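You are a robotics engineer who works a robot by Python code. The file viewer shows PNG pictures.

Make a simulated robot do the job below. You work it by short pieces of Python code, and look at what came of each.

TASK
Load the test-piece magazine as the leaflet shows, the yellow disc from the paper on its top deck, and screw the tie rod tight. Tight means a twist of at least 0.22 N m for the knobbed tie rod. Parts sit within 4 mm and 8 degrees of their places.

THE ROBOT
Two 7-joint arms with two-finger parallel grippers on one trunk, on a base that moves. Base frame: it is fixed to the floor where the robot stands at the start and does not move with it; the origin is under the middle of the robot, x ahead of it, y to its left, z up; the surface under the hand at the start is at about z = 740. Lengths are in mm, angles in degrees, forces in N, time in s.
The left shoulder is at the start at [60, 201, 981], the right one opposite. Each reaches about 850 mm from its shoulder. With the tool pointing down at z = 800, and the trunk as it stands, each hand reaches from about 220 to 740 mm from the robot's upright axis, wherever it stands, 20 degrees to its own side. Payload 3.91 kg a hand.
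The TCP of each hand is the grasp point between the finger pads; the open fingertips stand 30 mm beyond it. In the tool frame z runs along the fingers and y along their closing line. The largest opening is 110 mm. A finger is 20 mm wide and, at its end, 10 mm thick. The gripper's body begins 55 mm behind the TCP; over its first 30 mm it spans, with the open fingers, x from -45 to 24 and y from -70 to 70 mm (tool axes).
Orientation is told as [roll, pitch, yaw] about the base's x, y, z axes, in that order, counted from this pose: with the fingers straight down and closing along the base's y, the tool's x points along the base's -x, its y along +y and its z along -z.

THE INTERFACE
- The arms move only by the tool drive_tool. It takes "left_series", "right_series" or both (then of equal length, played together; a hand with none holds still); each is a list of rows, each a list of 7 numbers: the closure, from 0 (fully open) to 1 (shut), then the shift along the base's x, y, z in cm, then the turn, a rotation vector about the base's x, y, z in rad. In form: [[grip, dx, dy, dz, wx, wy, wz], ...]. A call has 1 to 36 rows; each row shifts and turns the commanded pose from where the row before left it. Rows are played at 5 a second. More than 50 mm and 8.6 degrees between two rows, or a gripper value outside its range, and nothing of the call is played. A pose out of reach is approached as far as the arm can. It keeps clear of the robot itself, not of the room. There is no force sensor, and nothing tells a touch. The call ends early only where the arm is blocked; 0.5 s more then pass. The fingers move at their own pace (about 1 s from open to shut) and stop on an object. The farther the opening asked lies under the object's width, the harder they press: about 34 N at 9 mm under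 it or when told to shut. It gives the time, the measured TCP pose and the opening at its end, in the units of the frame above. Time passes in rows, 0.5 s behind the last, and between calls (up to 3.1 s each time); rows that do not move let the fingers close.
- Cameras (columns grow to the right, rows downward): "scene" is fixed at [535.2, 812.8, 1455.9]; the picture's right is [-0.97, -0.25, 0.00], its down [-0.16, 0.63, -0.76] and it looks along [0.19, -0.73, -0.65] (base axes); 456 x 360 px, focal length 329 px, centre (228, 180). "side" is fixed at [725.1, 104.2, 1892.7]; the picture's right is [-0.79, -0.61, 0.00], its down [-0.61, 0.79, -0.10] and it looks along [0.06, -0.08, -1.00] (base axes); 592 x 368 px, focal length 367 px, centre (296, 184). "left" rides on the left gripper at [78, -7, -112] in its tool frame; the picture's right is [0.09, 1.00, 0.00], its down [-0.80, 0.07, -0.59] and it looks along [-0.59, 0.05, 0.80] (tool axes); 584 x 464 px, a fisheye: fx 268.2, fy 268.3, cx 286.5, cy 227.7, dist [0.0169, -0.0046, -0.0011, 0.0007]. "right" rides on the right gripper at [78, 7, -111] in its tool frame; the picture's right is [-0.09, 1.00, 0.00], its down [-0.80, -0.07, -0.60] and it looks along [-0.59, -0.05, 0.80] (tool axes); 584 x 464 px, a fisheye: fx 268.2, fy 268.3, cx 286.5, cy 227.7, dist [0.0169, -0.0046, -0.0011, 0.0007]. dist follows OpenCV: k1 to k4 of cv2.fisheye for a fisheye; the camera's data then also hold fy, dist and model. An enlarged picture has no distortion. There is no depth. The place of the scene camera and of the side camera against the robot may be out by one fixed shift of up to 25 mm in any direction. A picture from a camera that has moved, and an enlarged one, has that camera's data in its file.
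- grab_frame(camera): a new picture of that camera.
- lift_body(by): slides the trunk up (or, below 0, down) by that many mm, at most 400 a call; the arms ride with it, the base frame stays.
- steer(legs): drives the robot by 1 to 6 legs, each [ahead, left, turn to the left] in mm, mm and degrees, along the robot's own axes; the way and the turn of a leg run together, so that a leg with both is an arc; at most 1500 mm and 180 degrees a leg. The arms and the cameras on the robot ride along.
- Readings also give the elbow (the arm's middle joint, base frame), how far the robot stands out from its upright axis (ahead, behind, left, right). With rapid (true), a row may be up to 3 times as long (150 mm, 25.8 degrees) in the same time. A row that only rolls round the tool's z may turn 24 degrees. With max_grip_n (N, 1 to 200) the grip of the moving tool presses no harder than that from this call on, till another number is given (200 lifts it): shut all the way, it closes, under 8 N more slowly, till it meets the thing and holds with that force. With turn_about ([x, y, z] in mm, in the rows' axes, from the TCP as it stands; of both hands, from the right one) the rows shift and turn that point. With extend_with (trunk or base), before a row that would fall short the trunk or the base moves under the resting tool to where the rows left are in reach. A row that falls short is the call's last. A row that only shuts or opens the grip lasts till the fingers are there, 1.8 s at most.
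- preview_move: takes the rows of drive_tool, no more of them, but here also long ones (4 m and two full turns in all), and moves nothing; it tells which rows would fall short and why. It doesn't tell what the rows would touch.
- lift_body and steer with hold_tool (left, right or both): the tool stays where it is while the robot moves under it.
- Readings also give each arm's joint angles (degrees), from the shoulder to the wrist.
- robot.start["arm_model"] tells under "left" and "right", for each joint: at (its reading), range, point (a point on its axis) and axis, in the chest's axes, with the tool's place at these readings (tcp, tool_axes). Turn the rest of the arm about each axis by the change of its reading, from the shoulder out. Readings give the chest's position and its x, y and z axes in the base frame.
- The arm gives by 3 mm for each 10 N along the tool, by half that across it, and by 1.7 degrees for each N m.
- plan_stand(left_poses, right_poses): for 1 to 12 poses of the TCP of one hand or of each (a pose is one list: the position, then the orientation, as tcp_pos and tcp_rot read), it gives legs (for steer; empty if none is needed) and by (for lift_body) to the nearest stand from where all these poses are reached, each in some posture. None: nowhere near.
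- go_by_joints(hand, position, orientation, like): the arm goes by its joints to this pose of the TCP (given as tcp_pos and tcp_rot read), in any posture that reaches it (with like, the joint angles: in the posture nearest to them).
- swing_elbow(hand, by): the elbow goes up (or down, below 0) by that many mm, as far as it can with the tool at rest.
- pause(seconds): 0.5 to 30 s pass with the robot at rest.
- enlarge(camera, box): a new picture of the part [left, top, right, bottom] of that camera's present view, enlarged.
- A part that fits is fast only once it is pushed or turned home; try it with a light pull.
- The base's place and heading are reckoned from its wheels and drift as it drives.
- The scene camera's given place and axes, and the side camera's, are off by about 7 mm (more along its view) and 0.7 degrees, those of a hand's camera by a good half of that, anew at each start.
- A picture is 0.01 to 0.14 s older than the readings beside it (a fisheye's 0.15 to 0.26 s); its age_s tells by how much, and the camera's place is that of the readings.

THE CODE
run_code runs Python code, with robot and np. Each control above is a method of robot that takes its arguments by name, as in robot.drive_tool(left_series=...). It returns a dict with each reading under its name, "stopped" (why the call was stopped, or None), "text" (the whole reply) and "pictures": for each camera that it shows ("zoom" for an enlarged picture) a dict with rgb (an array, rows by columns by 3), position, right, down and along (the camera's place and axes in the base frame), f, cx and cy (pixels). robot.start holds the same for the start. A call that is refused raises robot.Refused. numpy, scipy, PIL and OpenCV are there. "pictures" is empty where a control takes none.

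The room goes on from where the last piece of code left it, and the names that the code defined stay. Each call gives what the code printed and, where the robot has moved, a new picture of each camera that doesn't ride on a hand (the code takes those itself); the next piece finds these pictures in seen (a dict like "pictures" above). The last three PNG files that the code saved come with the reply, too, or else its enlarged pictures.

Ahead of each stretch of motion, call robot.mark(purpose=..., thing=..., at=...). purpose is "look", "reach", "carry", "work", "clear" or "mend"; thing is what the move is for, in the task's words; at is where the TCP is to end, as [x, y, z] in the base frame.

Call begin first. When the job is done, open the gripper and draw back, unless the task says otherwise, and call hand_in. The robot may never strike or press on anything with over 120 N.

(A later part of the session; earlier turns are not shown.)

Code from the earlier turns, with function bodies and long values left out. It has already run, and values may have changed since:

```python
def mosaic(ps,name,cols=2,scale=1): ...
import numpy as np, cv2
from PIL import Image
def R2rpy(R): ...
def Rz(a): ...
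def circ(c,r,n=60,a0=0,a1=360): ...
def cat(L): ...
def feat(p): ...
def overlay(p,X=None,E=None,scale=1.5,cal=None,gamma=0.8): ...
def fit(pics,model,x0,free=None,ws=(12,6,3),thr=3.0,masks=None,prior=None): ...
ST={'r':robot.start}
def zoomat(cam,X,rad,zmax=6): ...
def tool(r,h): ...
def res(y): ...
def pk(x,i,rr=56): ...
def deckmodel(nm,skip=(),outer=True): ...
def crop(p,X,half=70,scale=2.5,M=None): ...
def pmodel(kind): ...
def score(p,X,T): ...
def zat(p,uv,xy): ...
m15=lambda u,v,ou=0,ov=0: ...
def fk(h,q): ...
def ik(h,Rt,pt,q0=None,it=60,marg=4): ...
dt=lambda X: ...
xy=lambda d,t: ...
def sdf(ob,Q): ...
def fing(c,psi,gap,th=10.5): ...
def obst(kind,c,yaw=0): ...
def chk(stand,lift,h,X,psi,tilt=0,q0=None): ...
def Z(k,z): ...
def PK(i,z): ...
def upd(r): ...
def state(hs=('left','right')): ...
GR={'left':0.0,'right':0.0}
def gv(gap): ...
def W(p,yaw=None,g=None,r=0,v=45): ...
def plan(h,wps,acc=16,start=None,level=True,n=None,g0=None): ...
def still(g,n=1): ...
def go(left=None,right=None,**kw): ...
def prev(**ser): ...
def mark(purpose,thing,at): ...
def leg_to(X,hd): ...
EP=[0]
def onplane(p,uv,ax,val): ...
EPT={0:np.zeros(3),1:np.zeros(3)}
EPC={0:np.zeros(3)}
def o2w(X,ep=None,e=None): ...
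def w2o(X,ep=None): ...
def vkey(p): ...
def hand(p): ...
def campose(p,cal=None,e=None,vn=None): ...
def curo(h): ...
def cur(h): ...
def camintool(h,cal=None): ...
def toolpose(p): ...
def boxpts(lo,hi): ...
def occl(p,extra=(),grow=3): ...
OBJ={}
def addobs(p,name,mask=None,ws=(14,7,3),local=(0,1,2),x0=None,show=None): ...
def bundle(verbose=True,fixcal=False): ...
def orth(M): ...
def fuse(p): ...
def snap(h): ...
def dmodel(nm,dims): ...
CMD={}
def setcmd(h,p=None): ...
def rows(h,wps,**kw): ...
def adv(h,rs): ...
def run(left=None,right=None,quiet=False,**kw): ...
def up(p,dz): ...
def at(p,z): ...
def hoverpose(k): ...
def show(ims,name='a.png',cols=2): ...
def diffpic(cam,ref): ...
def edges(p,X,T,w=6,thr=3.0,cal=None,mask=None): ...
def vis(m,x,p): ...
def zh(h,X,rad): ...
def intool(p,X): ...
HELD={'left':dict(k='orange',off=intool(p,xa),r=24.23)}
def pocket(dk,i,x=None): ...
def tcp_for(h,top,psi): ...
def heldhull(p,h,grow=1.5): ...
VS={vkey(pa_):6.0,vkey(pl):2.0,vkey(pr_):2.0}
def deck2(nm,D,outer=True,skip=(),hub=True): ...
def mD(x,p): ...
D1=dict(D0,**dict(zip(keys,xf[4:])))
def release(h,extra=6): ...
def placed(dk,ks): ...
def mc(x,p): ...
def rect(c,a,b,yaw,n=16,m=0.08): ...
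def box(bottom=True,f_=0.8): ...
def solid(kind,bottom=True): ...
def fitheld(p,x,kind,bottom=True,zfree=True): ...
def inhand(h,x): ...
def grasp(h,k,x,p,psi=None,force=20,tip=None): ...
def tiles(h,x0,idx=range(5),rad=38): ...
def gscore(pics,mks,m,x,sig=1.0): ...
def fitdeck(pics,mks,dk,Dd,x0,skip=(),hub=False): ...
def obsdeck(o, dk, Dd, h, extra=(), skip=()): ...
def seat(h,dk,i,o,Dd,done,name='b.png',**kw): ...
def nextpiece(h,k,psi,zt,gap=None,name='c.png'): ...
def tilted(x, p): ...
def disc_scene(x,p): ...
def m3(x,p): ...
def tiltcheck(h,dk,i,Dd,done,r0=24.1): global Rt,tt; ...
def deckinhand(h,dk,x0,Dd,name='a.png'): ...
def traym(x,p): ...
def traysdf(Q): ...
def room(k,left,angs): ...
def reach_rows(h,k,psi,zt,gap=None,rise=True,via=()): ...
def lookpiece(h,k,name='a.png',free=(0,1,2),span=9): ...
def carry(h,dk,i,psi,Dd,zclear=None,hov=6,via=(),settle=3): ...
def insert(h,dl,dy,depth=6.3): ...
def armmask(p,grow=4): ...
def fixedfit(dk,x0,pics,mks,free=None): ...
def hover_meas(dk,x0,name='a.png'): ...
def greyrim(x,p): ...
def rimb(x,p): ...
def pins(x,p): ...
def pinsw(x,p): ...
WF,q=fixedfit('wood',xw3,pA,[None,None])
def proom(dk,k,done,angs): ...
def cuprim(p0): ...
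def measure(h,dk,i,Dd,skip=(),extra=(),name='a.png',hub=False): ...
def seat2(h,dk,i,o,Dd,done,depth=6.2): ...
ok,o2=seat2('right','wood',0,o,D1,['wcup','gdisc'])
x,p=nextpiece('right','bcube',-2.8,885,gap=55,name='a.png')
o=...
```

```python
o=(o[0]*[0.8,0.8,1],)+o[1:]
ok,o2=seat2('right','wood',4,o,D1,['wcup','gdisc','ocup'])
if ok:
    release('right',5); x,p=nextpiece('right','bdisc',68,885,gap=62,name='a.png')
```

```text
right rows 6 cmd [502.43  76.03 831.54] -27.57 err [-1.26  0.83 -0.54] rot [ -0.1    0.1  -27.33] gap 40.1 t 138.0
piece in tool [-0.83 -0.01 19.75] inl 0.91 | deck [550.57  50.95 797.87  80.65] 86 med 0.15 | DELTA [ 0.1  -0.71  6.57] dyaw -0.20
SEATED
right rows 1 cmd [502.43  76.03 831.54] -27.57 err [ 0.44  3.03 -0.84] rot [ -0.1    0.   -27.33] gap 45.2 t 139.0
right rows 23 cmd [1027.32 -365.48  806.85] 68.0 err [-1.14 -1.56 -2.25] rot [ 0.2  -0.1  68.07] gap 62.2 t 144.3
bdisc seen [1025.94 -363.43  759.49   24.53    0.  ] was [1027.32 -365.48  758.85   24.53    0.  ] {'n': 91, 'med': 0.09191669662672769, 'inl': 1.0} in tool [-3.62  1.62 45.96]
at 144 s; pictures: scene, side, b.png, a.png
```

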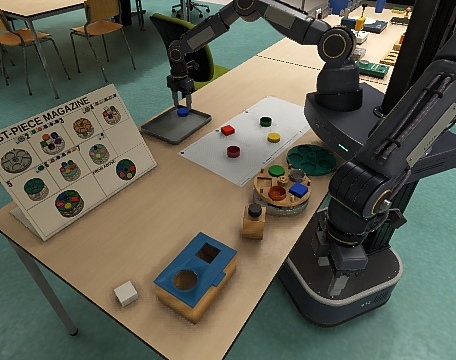

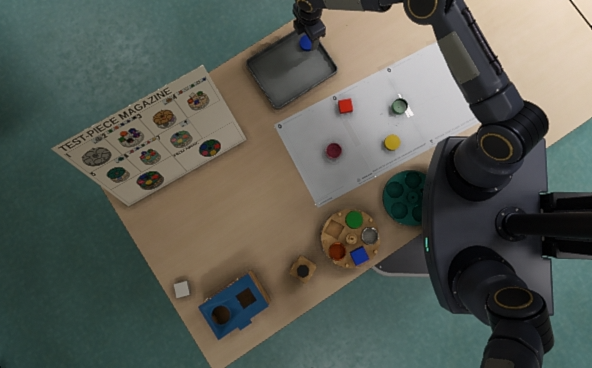

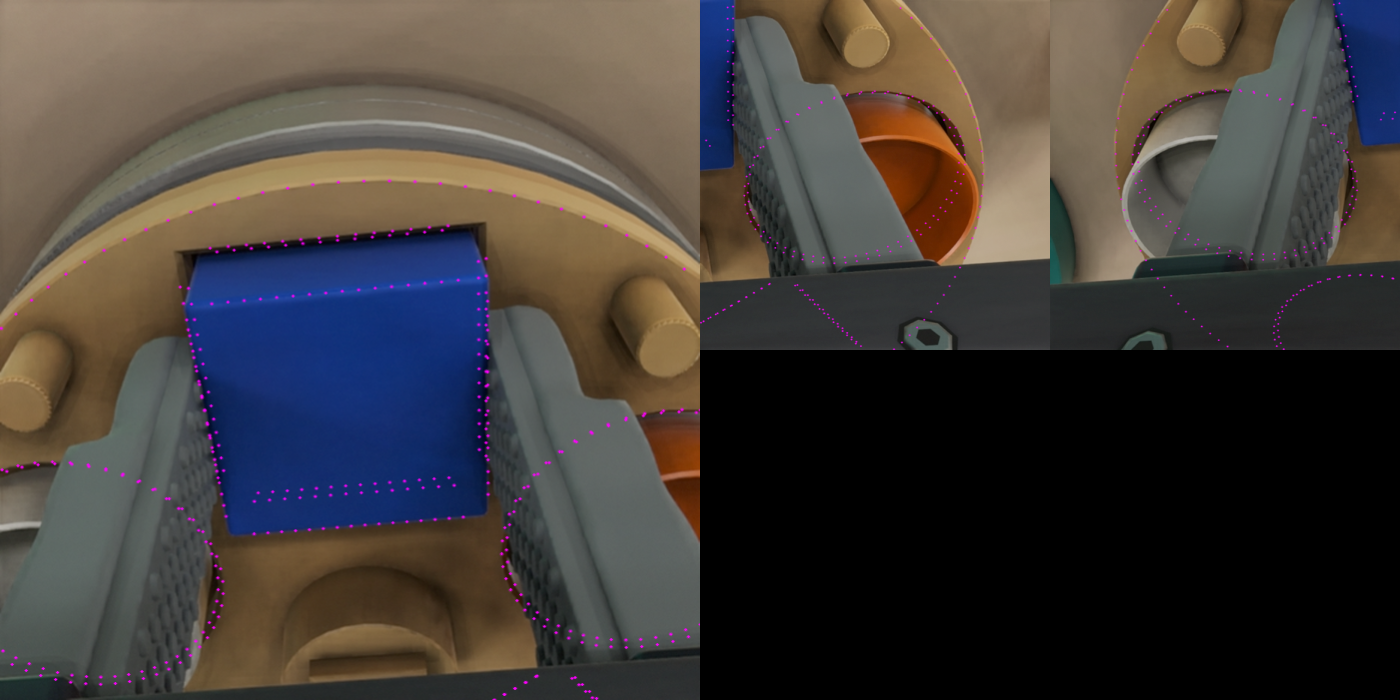

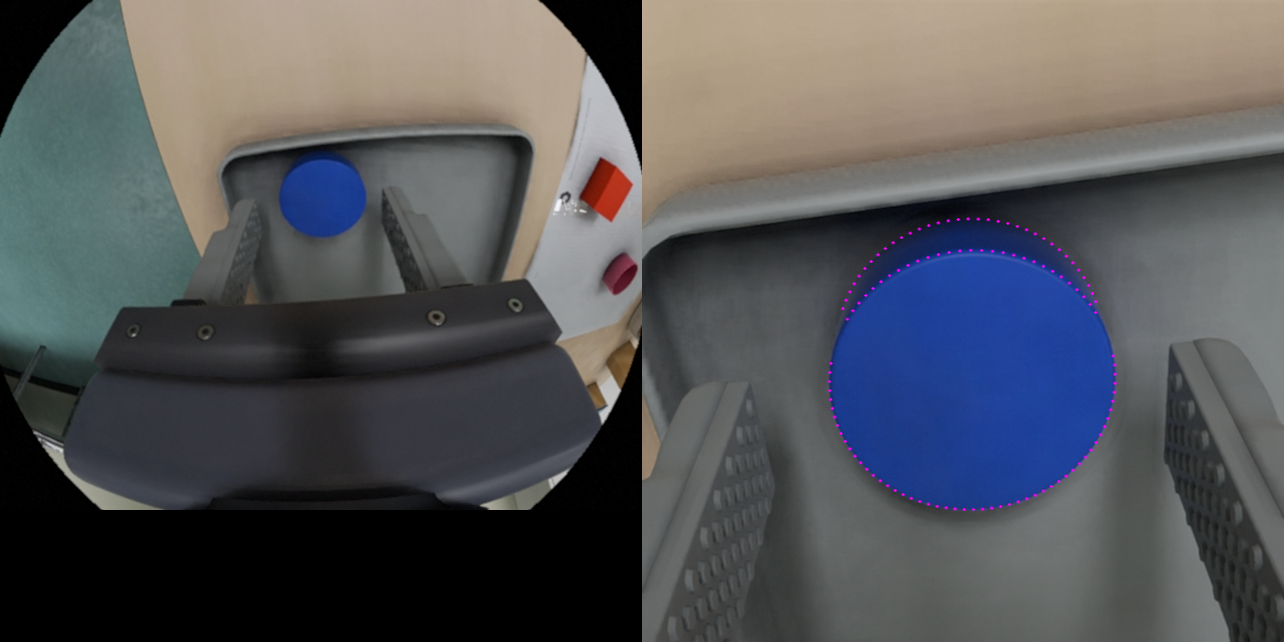

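```python
if grasp('right','bdisc',x,p,force=30,tip=7.3):
    HELD['right']['r']=24.35; inhand('right',np.array([*x[:3],24.35,0]))
    a=CMD['right'][0]; T_=at(a-[25,0,0],865)
    mark('carry','blue disc',T_); run(right=rows('right',[W(at(a,830),r=20),W(T_)]))
    tgt=w2o([*xy(172,175),0]); leg=leg_to(tgt,-19.05+3); print(leg)
    bx=ST['r']['robot x, y, heading']; pos=np.array(bx[:2],float); hd=bx[2]; B0=Rz(hd)[:2,:2]
    rel={h:B0.T@(curo(h)[0][:2]-pos) for h in CMD}
    for i in range(10):
        pos=pos+Rz(hd+leg[2]/20)[:2,:2]@np.array(leg[:2])/10; hd+=leg[2]/10; B=Rz(hd)[:2,:2]
        if i%2: print(dt(pos).round(),'L',dt(pos+B@rel['left']).round(),'R',dt(pos+B@rel['right']).round(),'mast',dt(pos+B@[-110,-75]).round())
```

```text
right rows 5 cmd [1025.94 -363.43  780.79] 68.0 err [ 0.43 -0.3   1.21] rot [ 0.3   0.   68.07] gap 47.9 t 146.3
held {'k': 'bdisc', 'off': array([ 2.95, -0.01, 22.38]), 'r': np.float64(24.53202482989944), 'yaw': 0, 'rest': []} {'n': 89, 'med': 0.17243965458726604, 'inl': 0.9662921348314607}
held {'k': 'bdisc', 'off': array([ 3.38, -0.02, 21.57]), 'r': 24.35, 'yaw': 0, 'rest': []} {'n': 86, 'med': 0.13727094704325243, 'inl': 0.9767441860465116}
right rows 5 cmd [1000.94 -363.43  865.  ] 68.0 err [-0.67 -0.53  2.5 ] rot [ 0.3   0.   68.07] gap 47.9 t 147.7
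[-6.960979840255235, 337.09067945399624, -52.349999999999994]
[283. -62.] L [332. 581.] R [1014. -108.] mast [ 258. -193.]
[239. -11.] L [404. 612.] R [ 949. -189.] mast [ 190. -135.]
[205.  47.] L [481. 630.] R [ 871. -257.] mast [134. -66.]
[182. 111.] L [559. 633.] R [ 782. -310.] mast [92. 12.]
[171. 177.] L [637. 622.] R [ 684. -346.] mast [65. 96.]
at 148 s; pictures: scene, side, b.png
```

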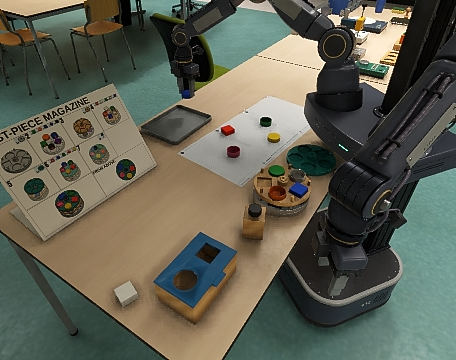

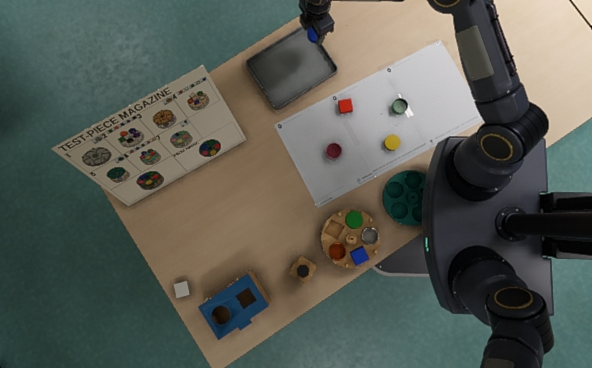

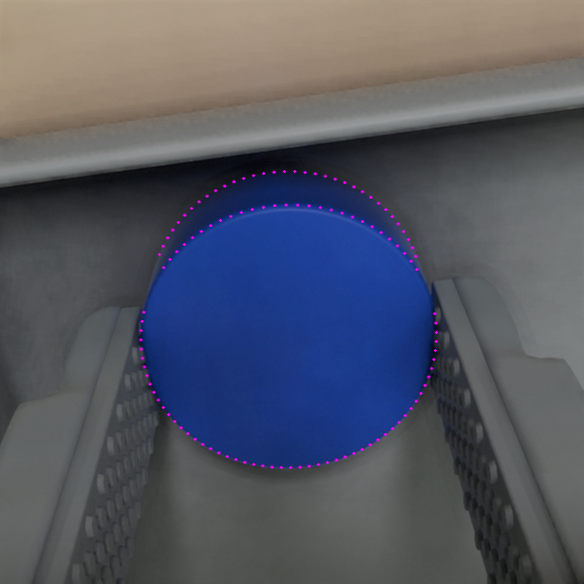

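```python
mark('reach','white block',hoverpose('white'))
r=upd(robot.steer(legs=[leg])); state()
EP[0]=3; EPC[3]=np.array([*r['robot x, y, heading'][:2],0.]); EPT[3]=np.array([*(o2w(EPC[3],2)-EPC[3])[:2],EPT[2][2]])
print(dt(o2w(EPC[3])))
fl=snap('left'); fl['tm']=r['time']; fr=snap('right'); fr['tm']=r['time']; VS[vkey(fl)]=2.0; VS[vkey(fr)]=2.0
ims=[overlay(f_,np.array([OBJ[k]['x'][:3] for k in ['pink','yellow','red','gcup','teal','white','wood']]),None,1.3) for f_ in (fl,fr)]
mosaic(ims,'a.png',2)
xw_,pw_=lookpiece('left','white',name='b.png',span=12)
```

```text
left [813.0, 361.2, 915.2] [-0.2, -0.1, -35.9] gap 55.5 q [21.1, 37.0, -5.4, 85.2, -19.0, 50.7, -32.7]
right [528.3, -564.8, 868.3] [0.3, 0.0, 14.7] gap 47.9 q [46.1, 49.4, 15.8, 64.1, -32.8, 59.3, -53.8]
t 150.6 base [224.3, 103.0, -17.1] chest [225.3, 102.8, 1090.8]
[179.77 168.54]
white seen [864.39 470.71 760.21  19.98  51.11] was [858.26 479.08 760.28  19.98  51.84] {'n': 82, 'med': 0.07775918380842181, 'inl': 0.975609756097561} in tool [ 23.18 120.44 155.54]
at 151 s; pictures: scene, side, a.png, b.png
```

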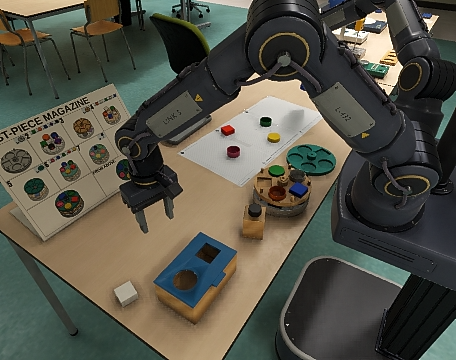

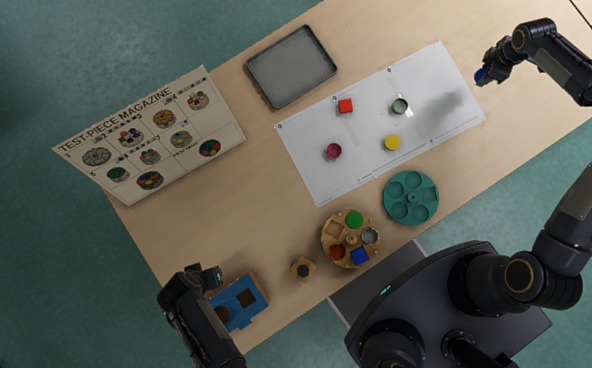

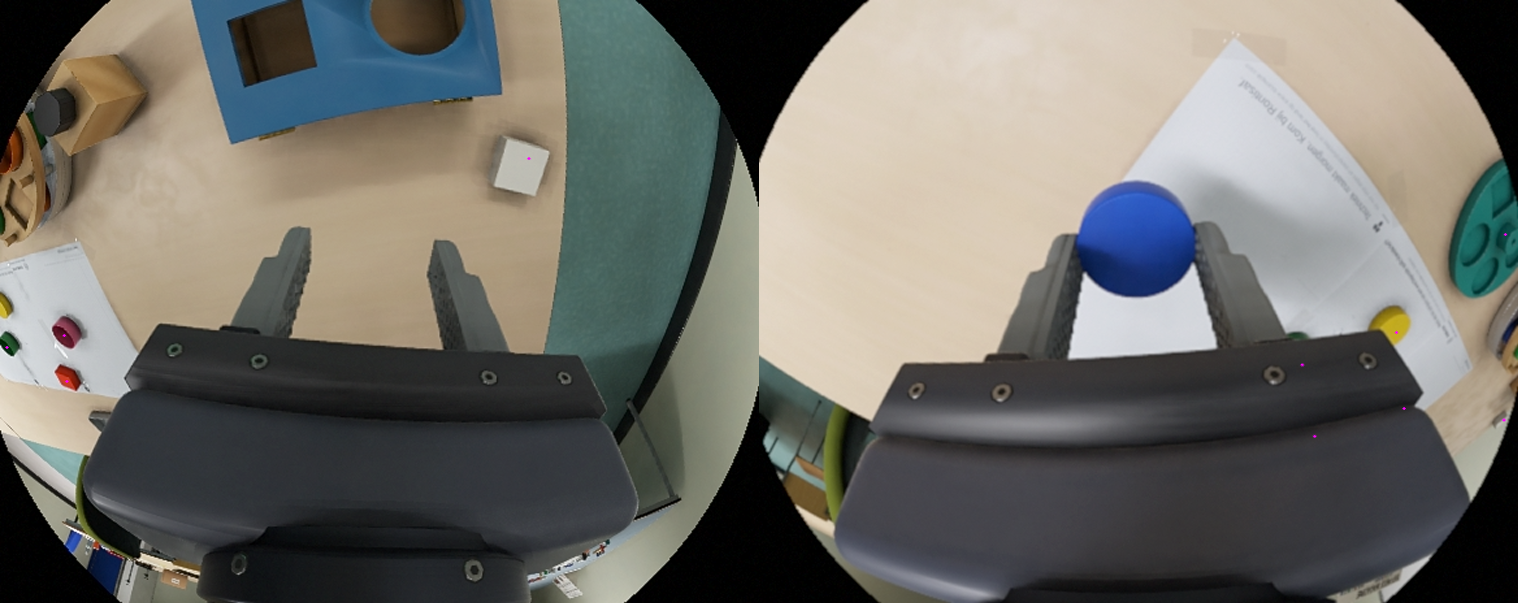

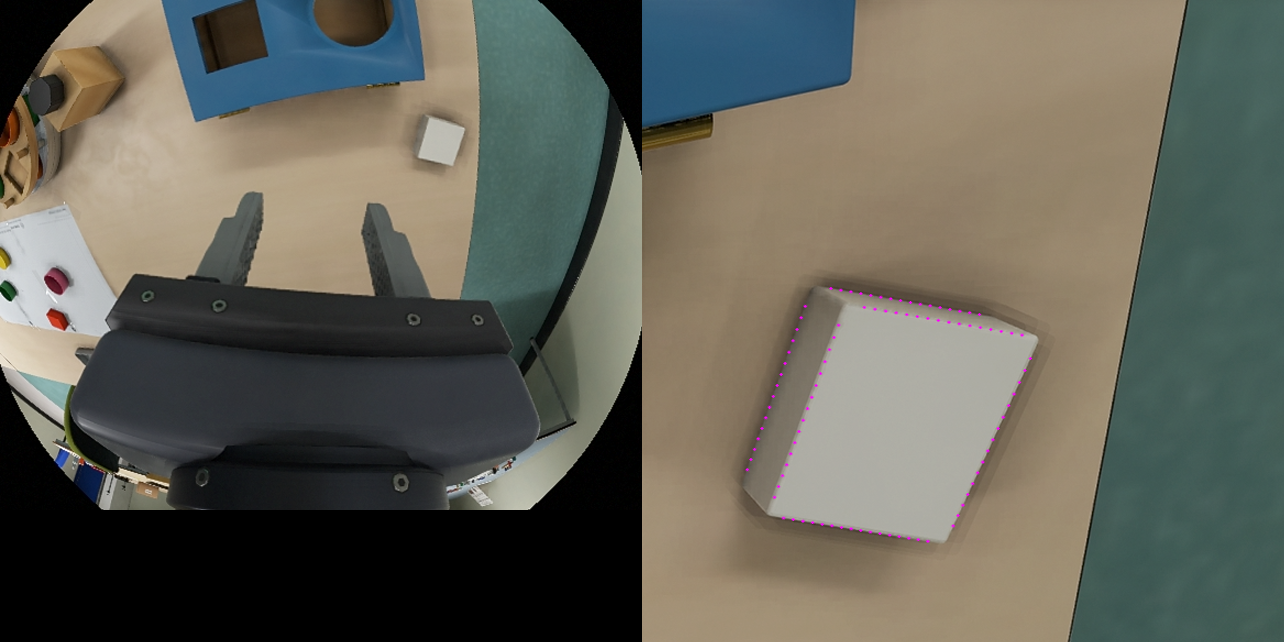

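```python
print(addobs(pw_,'white',x0=xw_,ws=(5,3),local=(0,1))[2])
for h,k in (('left','pink'),('left','red'),('right','yellow')):
    x_,p_=lookpiece(h,k,name='c.png',span=15); print(addobs(p_,k,x0=x_,ws=(4,2.5),local=(0,1))[2])
bundle(False); print(EPT)
setcmd('left',fl); setcmd('right',fr)
OBJ['wood']['x'][:4]=WF
H=hoverpose('white'); a=CMD['left'][0]; psi=OBJ['white']['x'][4]-90
rs=rows('left',[W(at(H,880),psi,gv(56),r=(60,40)),W(H,v=25)])+still(gv(56),2)
print(prev(left=rs)); mark('reach','white block',H); run(left=rs)
x,p=lookpiece('left','white')
```

```text
74
pink seen [ 748.34 -145.08  759.96   24.21    0.  ] was [ 748.52 -134.1   761.67   24.21    0.  ] {'n': 83, 'med': 0.07569982399626685, 'inl': 1.0} in tool [-242.23 -447.2   157.72]
78
red seen [ 803.53 -282.56  759.86   20.62   47.25] was [ 805.1  -273.12  760.27   20.62   47.52] {'n': 92, 'med': 0.12130964120394087, 'inl': 1.0} in tool [-367.32 -526.57  158.16]
89
yellow seen [ 619.68 -275.07  755.68   24.45    0.  ] was [ 619.2  -268.79  755.75   24.45    0.  ] {'n': 26, 'med': 0.13754644398087046, 'inl': 1.0} in tool [-161.29  258.63  113.48]
25
{0: array([0., 0., 0.]), 1: array([ 1.95,  0.91, -0.03]), 2: array([ 1.47, -2.26,  0.15]), 3: array([-2.05,  0.87,  0.56])}
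every row is in reach
left rows 10 cmd [858.5  479.26 808.14] -38.2 err [-0.8   2.33 -1.44] rot [ -0.3    0.   -38.04] gap 55.5 t 152.6
white seen [858.46 480.28 759.51  19.98  51.78] was [858.5  479.26 760.14  19.98  51.8 ] {'n': 74, 'med': 0.13543976566541308, 'inl': 0.8918918918918919} in tool [-1.58  0.25 47.72]
at 153 s; pictures: scene, side, c.png, a.png
```

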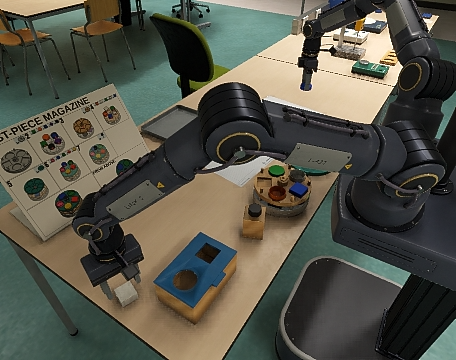

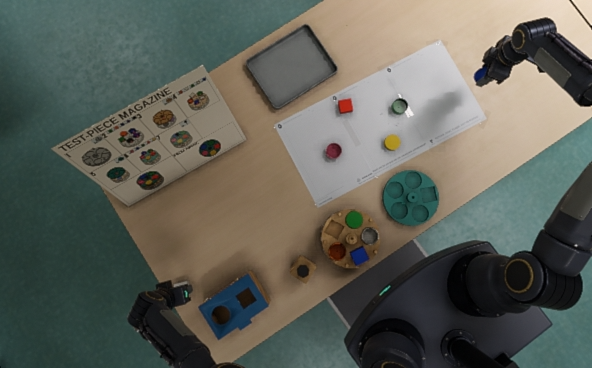

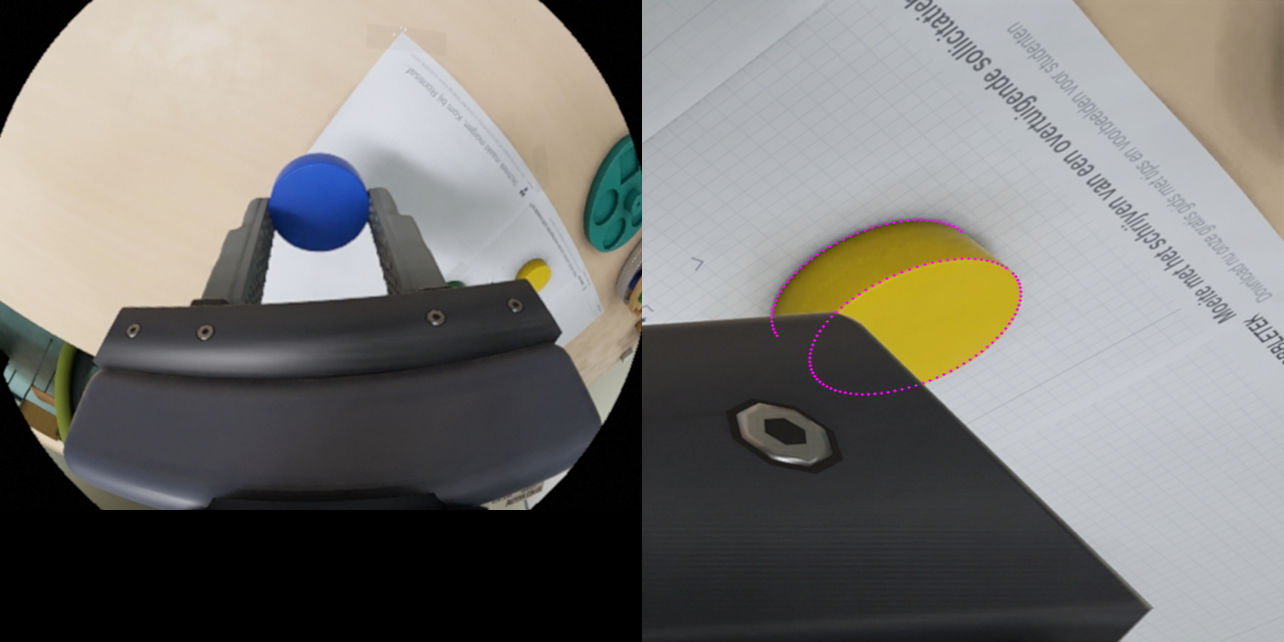

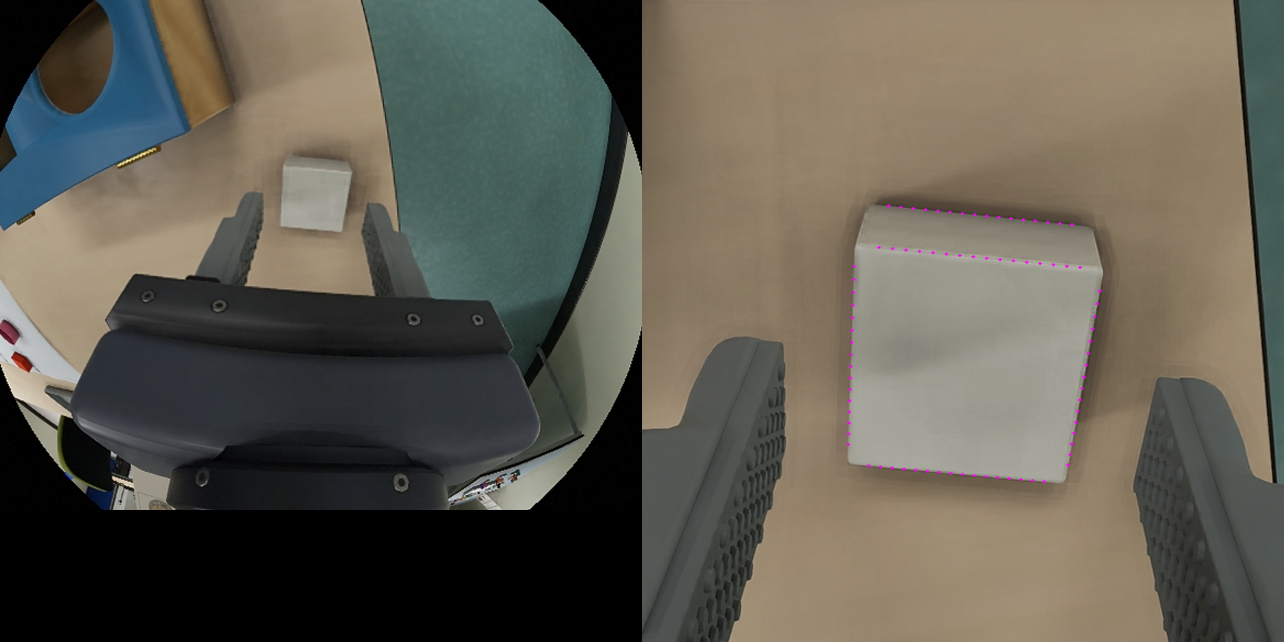

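```python
if grasp('left','white',x,p,force=30):
    carry('left','wood',1,9,D1,zclear=890)
    o=measure('left','wood',1,D1,extra=placed('wood',['wcup','gdisc','ocup','bcube']))
```

```text
left rows 6 cmd [858.46 480.28 778.91] -38.22 err [ 0.66 -1.38  1.29] rot [ -0.3    0.1  -38.04] gap 38.9 t 154.7
held {'k': 'white', 'off': array([ 0.42,  0.06, 19.7 ]), 'r': np.float64(19.98), 'yaw': np.float64(89.77403911190453), 'rest': [np.float64(20.62), np.float64(20.6)]} {'n': 70, 'med': 0.37402489067080125, 'inl': 0.7428571428571429}
left rows 21 cmd [606.35  60.31 844.01] 8.91 err [ 2.15 -1.47  2.19] rot [-0.3   0.    8.66] gap 38.9 t 159.8
piece in tool [ 0.39  0.04 19.7 ] inl 0.87 | deck [552.9   52.97 799.09  80.79] 165 med 0.32 | DELTA [-1.04  2.9  -7.22] dyaw 0.27
at 160 s; pictures: scene, side, b.png, a.png
```

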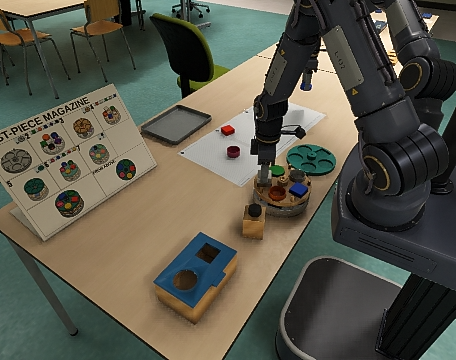

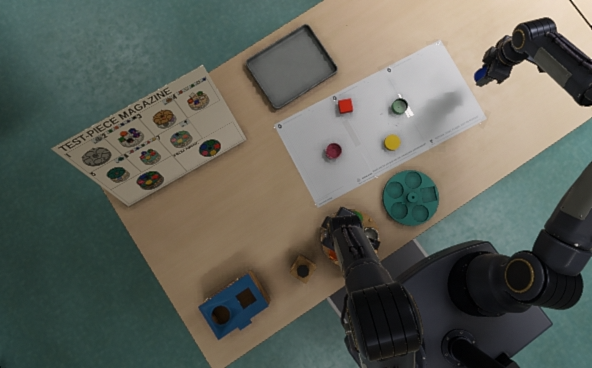

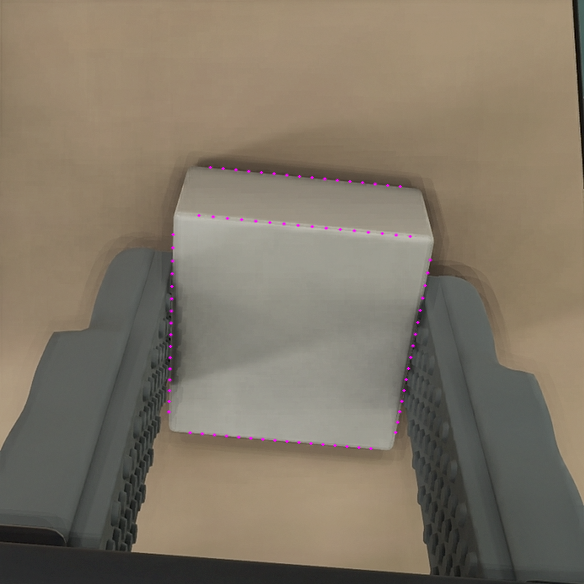

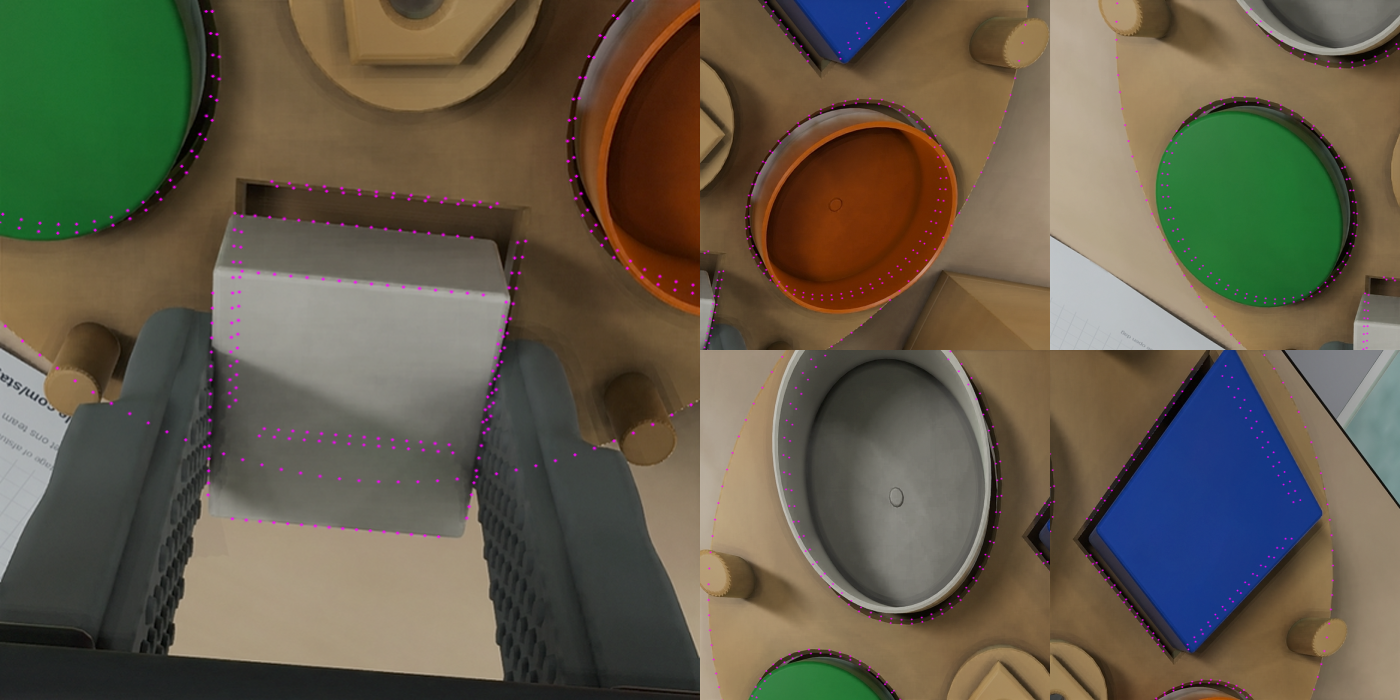

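```python
import inspect
ok,o2=seat2('left','wood',1,o,D1,['wcup','gdisc','ocup','bcube'])
print(CMD, state())
```

```text
left rows 7 cmd [605.47  62.79 830.59] 8.91 err [ 0.32 -1.78  0.31] rot [-0.3   0.    8.66] gap 38.9 t 161.3
piece in tool [ 0.76  0.02 19.7 ] inl 0.88 | deck [551.37  52.62 798.31  80.75] 131 med 0.30 | DELTA [0.47 0.41 6.92] dyaw 0.17
SEATED
left [607.4, 56.4, 830.9] [-0.3, 0.0, 8.1] gap 38.9 q [-34.9, 54.3, -19.7, 115.2, -7.6, 19.7, 54.5]
right [528.5, -565.2, 868.0] [0.3, 0.0, 14.7] gap 47.9 q [46.0, 49.3, 15.8, 64.2, -32.8, 59.3, -53.7]
t 161.3 base [224.3, 102.8, -17.1] chest [224.1, 101.8, 1089.7]
{'left': (array([605.47,  62.79, 830.59]), np.float64(8.911281866337099)), 'right': (array([ 532.75, -560.99,  867.9 ]), np.float64(15.364391063280193))} None
at 161 s; pictures: scene, side, b.png
```

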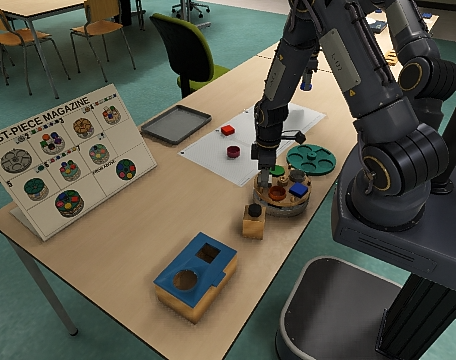

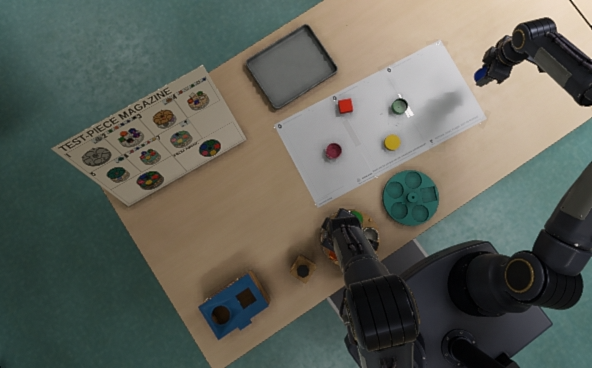

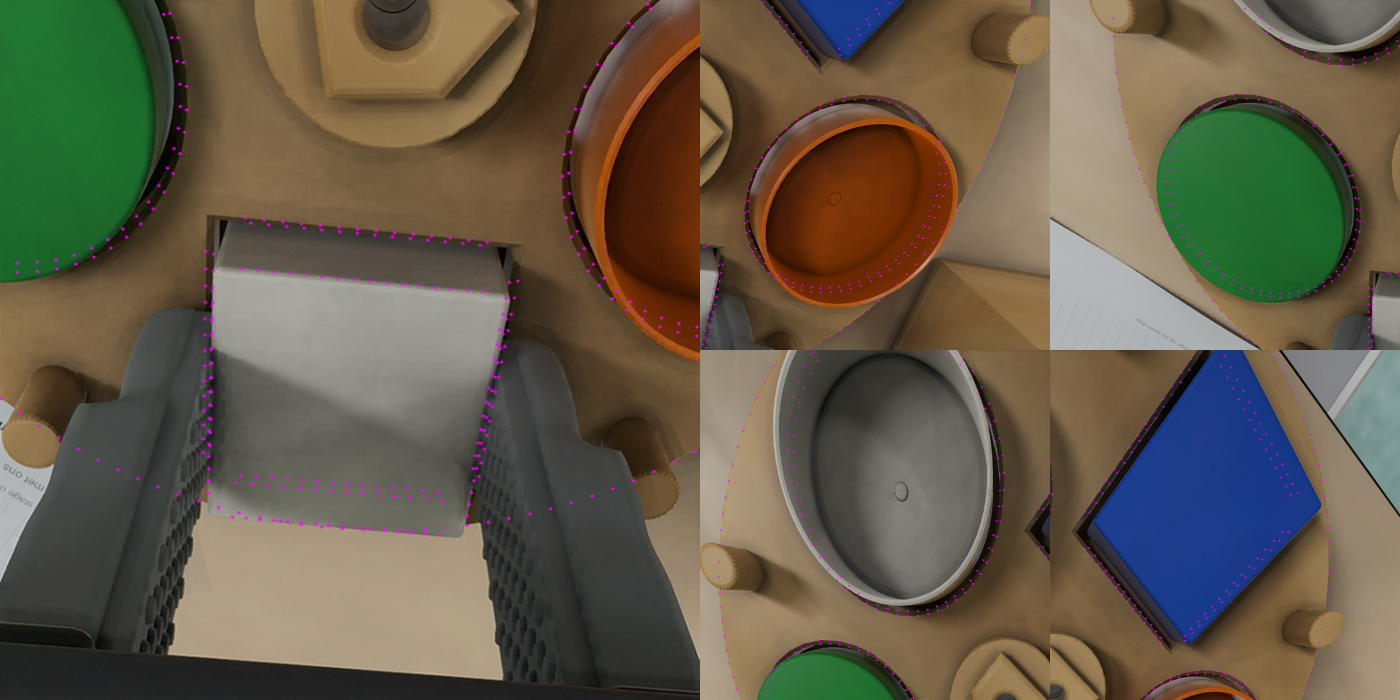

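```python
r=release('left',5)
setcmd('left')
print(OBJ['teal']['x'], OBJ['teal'].keys(), CMD['left'])
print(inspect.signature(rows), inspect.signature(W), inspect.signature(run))
T0=OBJ['teal']['x'][:4].copy()
Hh=at(T0[:3],T0[2]+16+18+30)
a=CMD['left'][0]
rs=rows('left',[W(at(a,885),r=(28,60)),W(at(Hh,872),-18,gv(48),r=(70,28)),W(Hh,v=25)])+still(gv(48),2)
print(len(rs)); print(prev(left=rs))
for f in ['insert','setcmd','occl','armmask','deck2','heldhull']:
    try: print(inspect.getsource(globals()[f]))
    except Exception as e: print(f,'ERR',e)
```

```text
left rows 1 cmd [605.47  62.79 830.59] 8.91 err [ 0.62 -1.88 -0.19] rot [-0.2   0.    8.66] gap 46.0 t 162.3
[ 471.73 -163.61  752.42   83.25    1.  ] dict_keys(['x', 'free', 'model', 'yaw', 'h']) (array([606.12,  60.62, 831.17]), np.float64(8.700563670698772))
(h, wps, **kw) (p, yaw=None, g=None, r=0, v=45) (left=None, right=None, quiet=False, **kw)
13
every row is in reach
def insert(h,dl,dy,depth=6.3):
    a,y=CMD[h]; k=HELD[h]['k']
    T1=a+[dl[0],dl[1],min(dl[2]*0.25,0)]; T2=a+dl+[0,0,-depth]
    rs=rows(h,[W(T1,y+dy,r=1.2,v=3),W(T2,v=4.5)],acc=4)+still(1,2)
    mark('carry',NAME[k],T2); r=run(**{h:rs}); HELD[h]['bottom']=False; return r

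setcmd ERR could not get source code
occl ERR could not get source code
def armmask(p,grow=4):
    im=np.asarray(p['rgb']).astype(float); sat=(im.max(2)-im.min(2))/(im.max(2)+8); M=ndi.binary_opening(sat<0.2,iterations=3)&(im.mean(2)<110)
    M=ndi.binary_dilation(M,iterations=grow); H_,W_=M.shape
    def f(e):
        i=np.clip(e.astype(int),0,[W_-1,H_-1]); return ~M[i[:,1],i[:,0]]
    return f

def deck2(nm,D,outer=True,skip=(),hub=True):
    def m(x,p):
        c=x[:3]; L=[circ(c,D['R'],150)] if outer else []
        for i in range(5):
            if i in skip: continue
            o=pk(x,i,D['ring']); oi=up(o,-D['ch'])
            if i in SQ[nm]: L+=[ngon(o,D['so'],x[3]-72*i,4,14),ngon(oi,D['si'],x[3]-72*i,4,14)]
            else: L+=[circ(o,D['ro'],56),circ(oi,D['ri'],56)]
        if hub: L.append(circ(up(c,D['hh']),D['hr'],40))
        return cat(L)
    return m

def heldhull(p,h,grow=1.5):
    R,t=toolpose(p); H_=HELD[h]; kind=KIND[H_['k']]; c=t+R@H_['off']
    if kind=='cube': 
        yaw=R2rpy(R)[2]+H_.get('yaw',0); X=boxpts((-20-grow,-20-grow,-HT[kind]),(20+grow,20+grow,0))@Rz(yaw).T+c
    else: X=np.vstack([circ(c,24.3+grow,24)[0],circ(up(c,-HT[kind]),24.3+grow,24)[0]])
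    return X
at 162 s; pictures: scene, side
```

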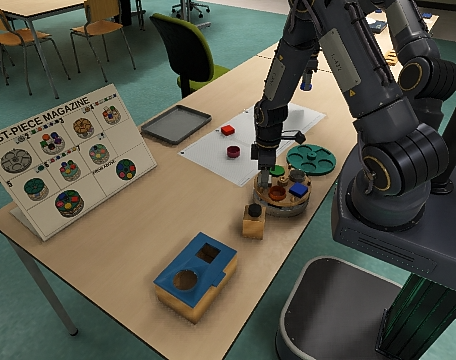

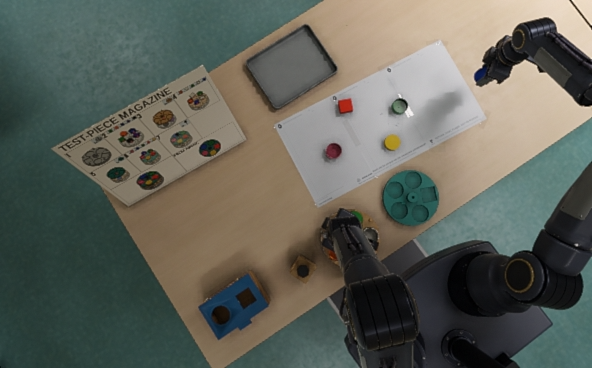

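```python
HELD['left']=None
mark('reach','teal deck',Hh); r=run(left=rs)
f=snap('left'); f['tm']=ST['r']['time']
pics=tiles('left',T0); mk=[occl(p_) for p_ in pics]
xt,q,m2=fitdeck(pics,mk,'teal',D1,T0)
print(xt,q,'in tool',intool(f,xt), toolpose(f)[1], R2rpy(toolpose(f)[0]))
ph=zh('left',up(xt[:3],8),40)
mosaic([overlay(p_,m2(xt,p_)[0],None,0.7) for p_ in pics]+[overlay(ph,circ(up(xt[:3],16),15.8,40)[0],None,0.7),overlay(f,None,None,0.85)],'a.png',3)
```

```text
left rows 13 cmd [ 471.73 -163.61  816.42] -18.0 err [ 0.74 -0.09  0.18] rot [ -0.2   -0.3  -17.84] gap 47.7 t 165.0
[ 472.55 -162.26  754.22   83.48] {'n': 526, 'med': 0.23908620816315074, 'inl': 0.9866920152091255, 's': 521} in tool [ 0.51  0.7  63.12] [ 472.59 -162.7   817.34] [ -0.27  -0.3  -17.82]
at 165 s; pictures: scene, side, a.png
```

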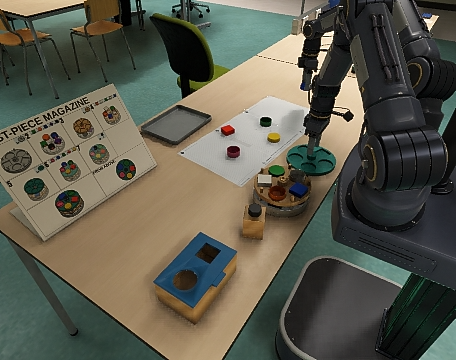

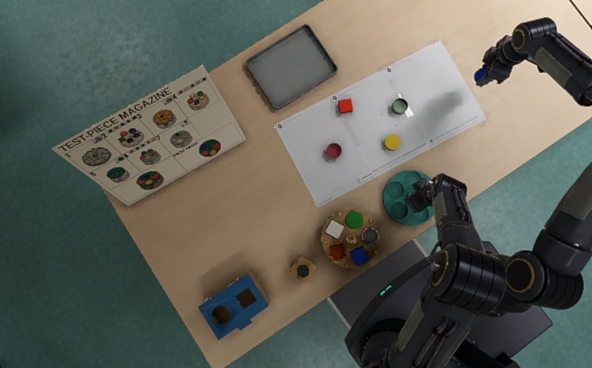

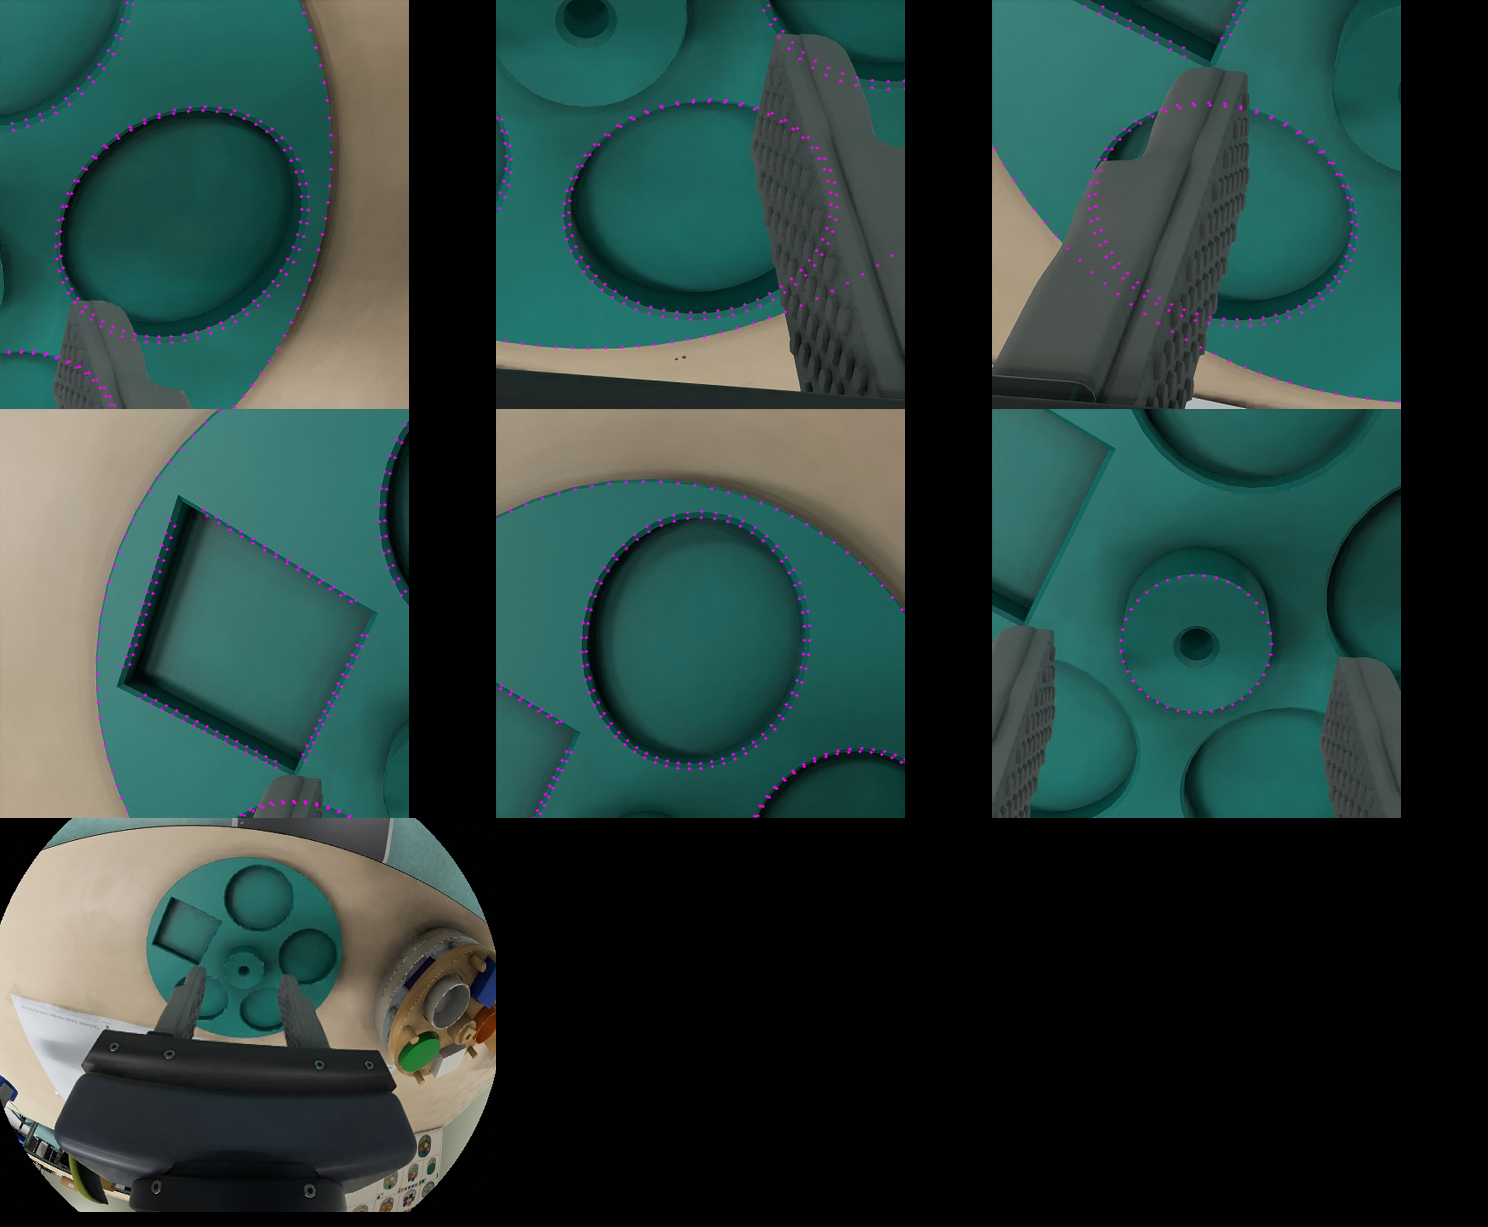

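```python
R,t=toolpose(f); CMD['left']=(t.copy(),R2rpy(R)[2])
Gp=at(xt[:3],xt[2]+3+30)
rs=rows('left',[W(at(xt[:3],t[2]-8),CMD['left'][1],r=5,v=14),W(Gp,v=14)],acc=12)+still(GR['left'])+still(1)
mark('reach','teal deck',Gp); r=run(left=rs,max_grip_n=34)
y,f=deckinhand('left','teal',xt,D1)
HELD['left']=dict(k='teal',off=intool(f,y),yaw=y[3]-R2rpy(toolpose(f)[0])[2]); print(HELD)
z=robot.enlarge(camera='scene',box=[0,80,160,240])['pictures']['zoom']
Image.fromarray(np.asarray(z['rgb'])).resize((1200,int(1200*z['rgb'].shape[0]/z['rgb'].shape[1])),Image.LANCZOS).save('b.png')
import os; print(sorted(os.listdir('.')))
```

```text
left rows 6 cmd [ 472.55 -162.26  787.22] -17.82 err [ 0.42 -0.33 -1.42] rot [ -0.1   -0.2  -17.84] gap 30.8 t 167.1
teal deck [ 472.3  -162.35  754.2    83.51    0.07   -0.02] {'n': 519, 'med': 0.13554656321926567, 'inl': 0.9884393063583815} in tool [ 0.72  0.06 31.74] yaw rel 101.30 tool [ 472.9  -162.56  785.94] [ -0.08  -0.14 -17.79]
{'left': {'k': 'teal', 'off': array([ 0.72,  0.06, 31.74]), 'yaw': np.float64(101.30052889619957)}, 'right': {'k': 'bdisc', 'off': array([ 3.38, -0.02, 21.57]), 'r': 24.35, 'yaw': 0, 'rest': []}}
['.link', '.mark', '.new', '.shown', 'a.png', 'b.png', 'c.png', 'lib.py', 'lib2.py', 'lib3.py', 'lib4.py', 'lib5.py', 'now.json', 'pics', 'printed.txt']
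at 167 s; pictures: scene, side, a.png, b.png
```

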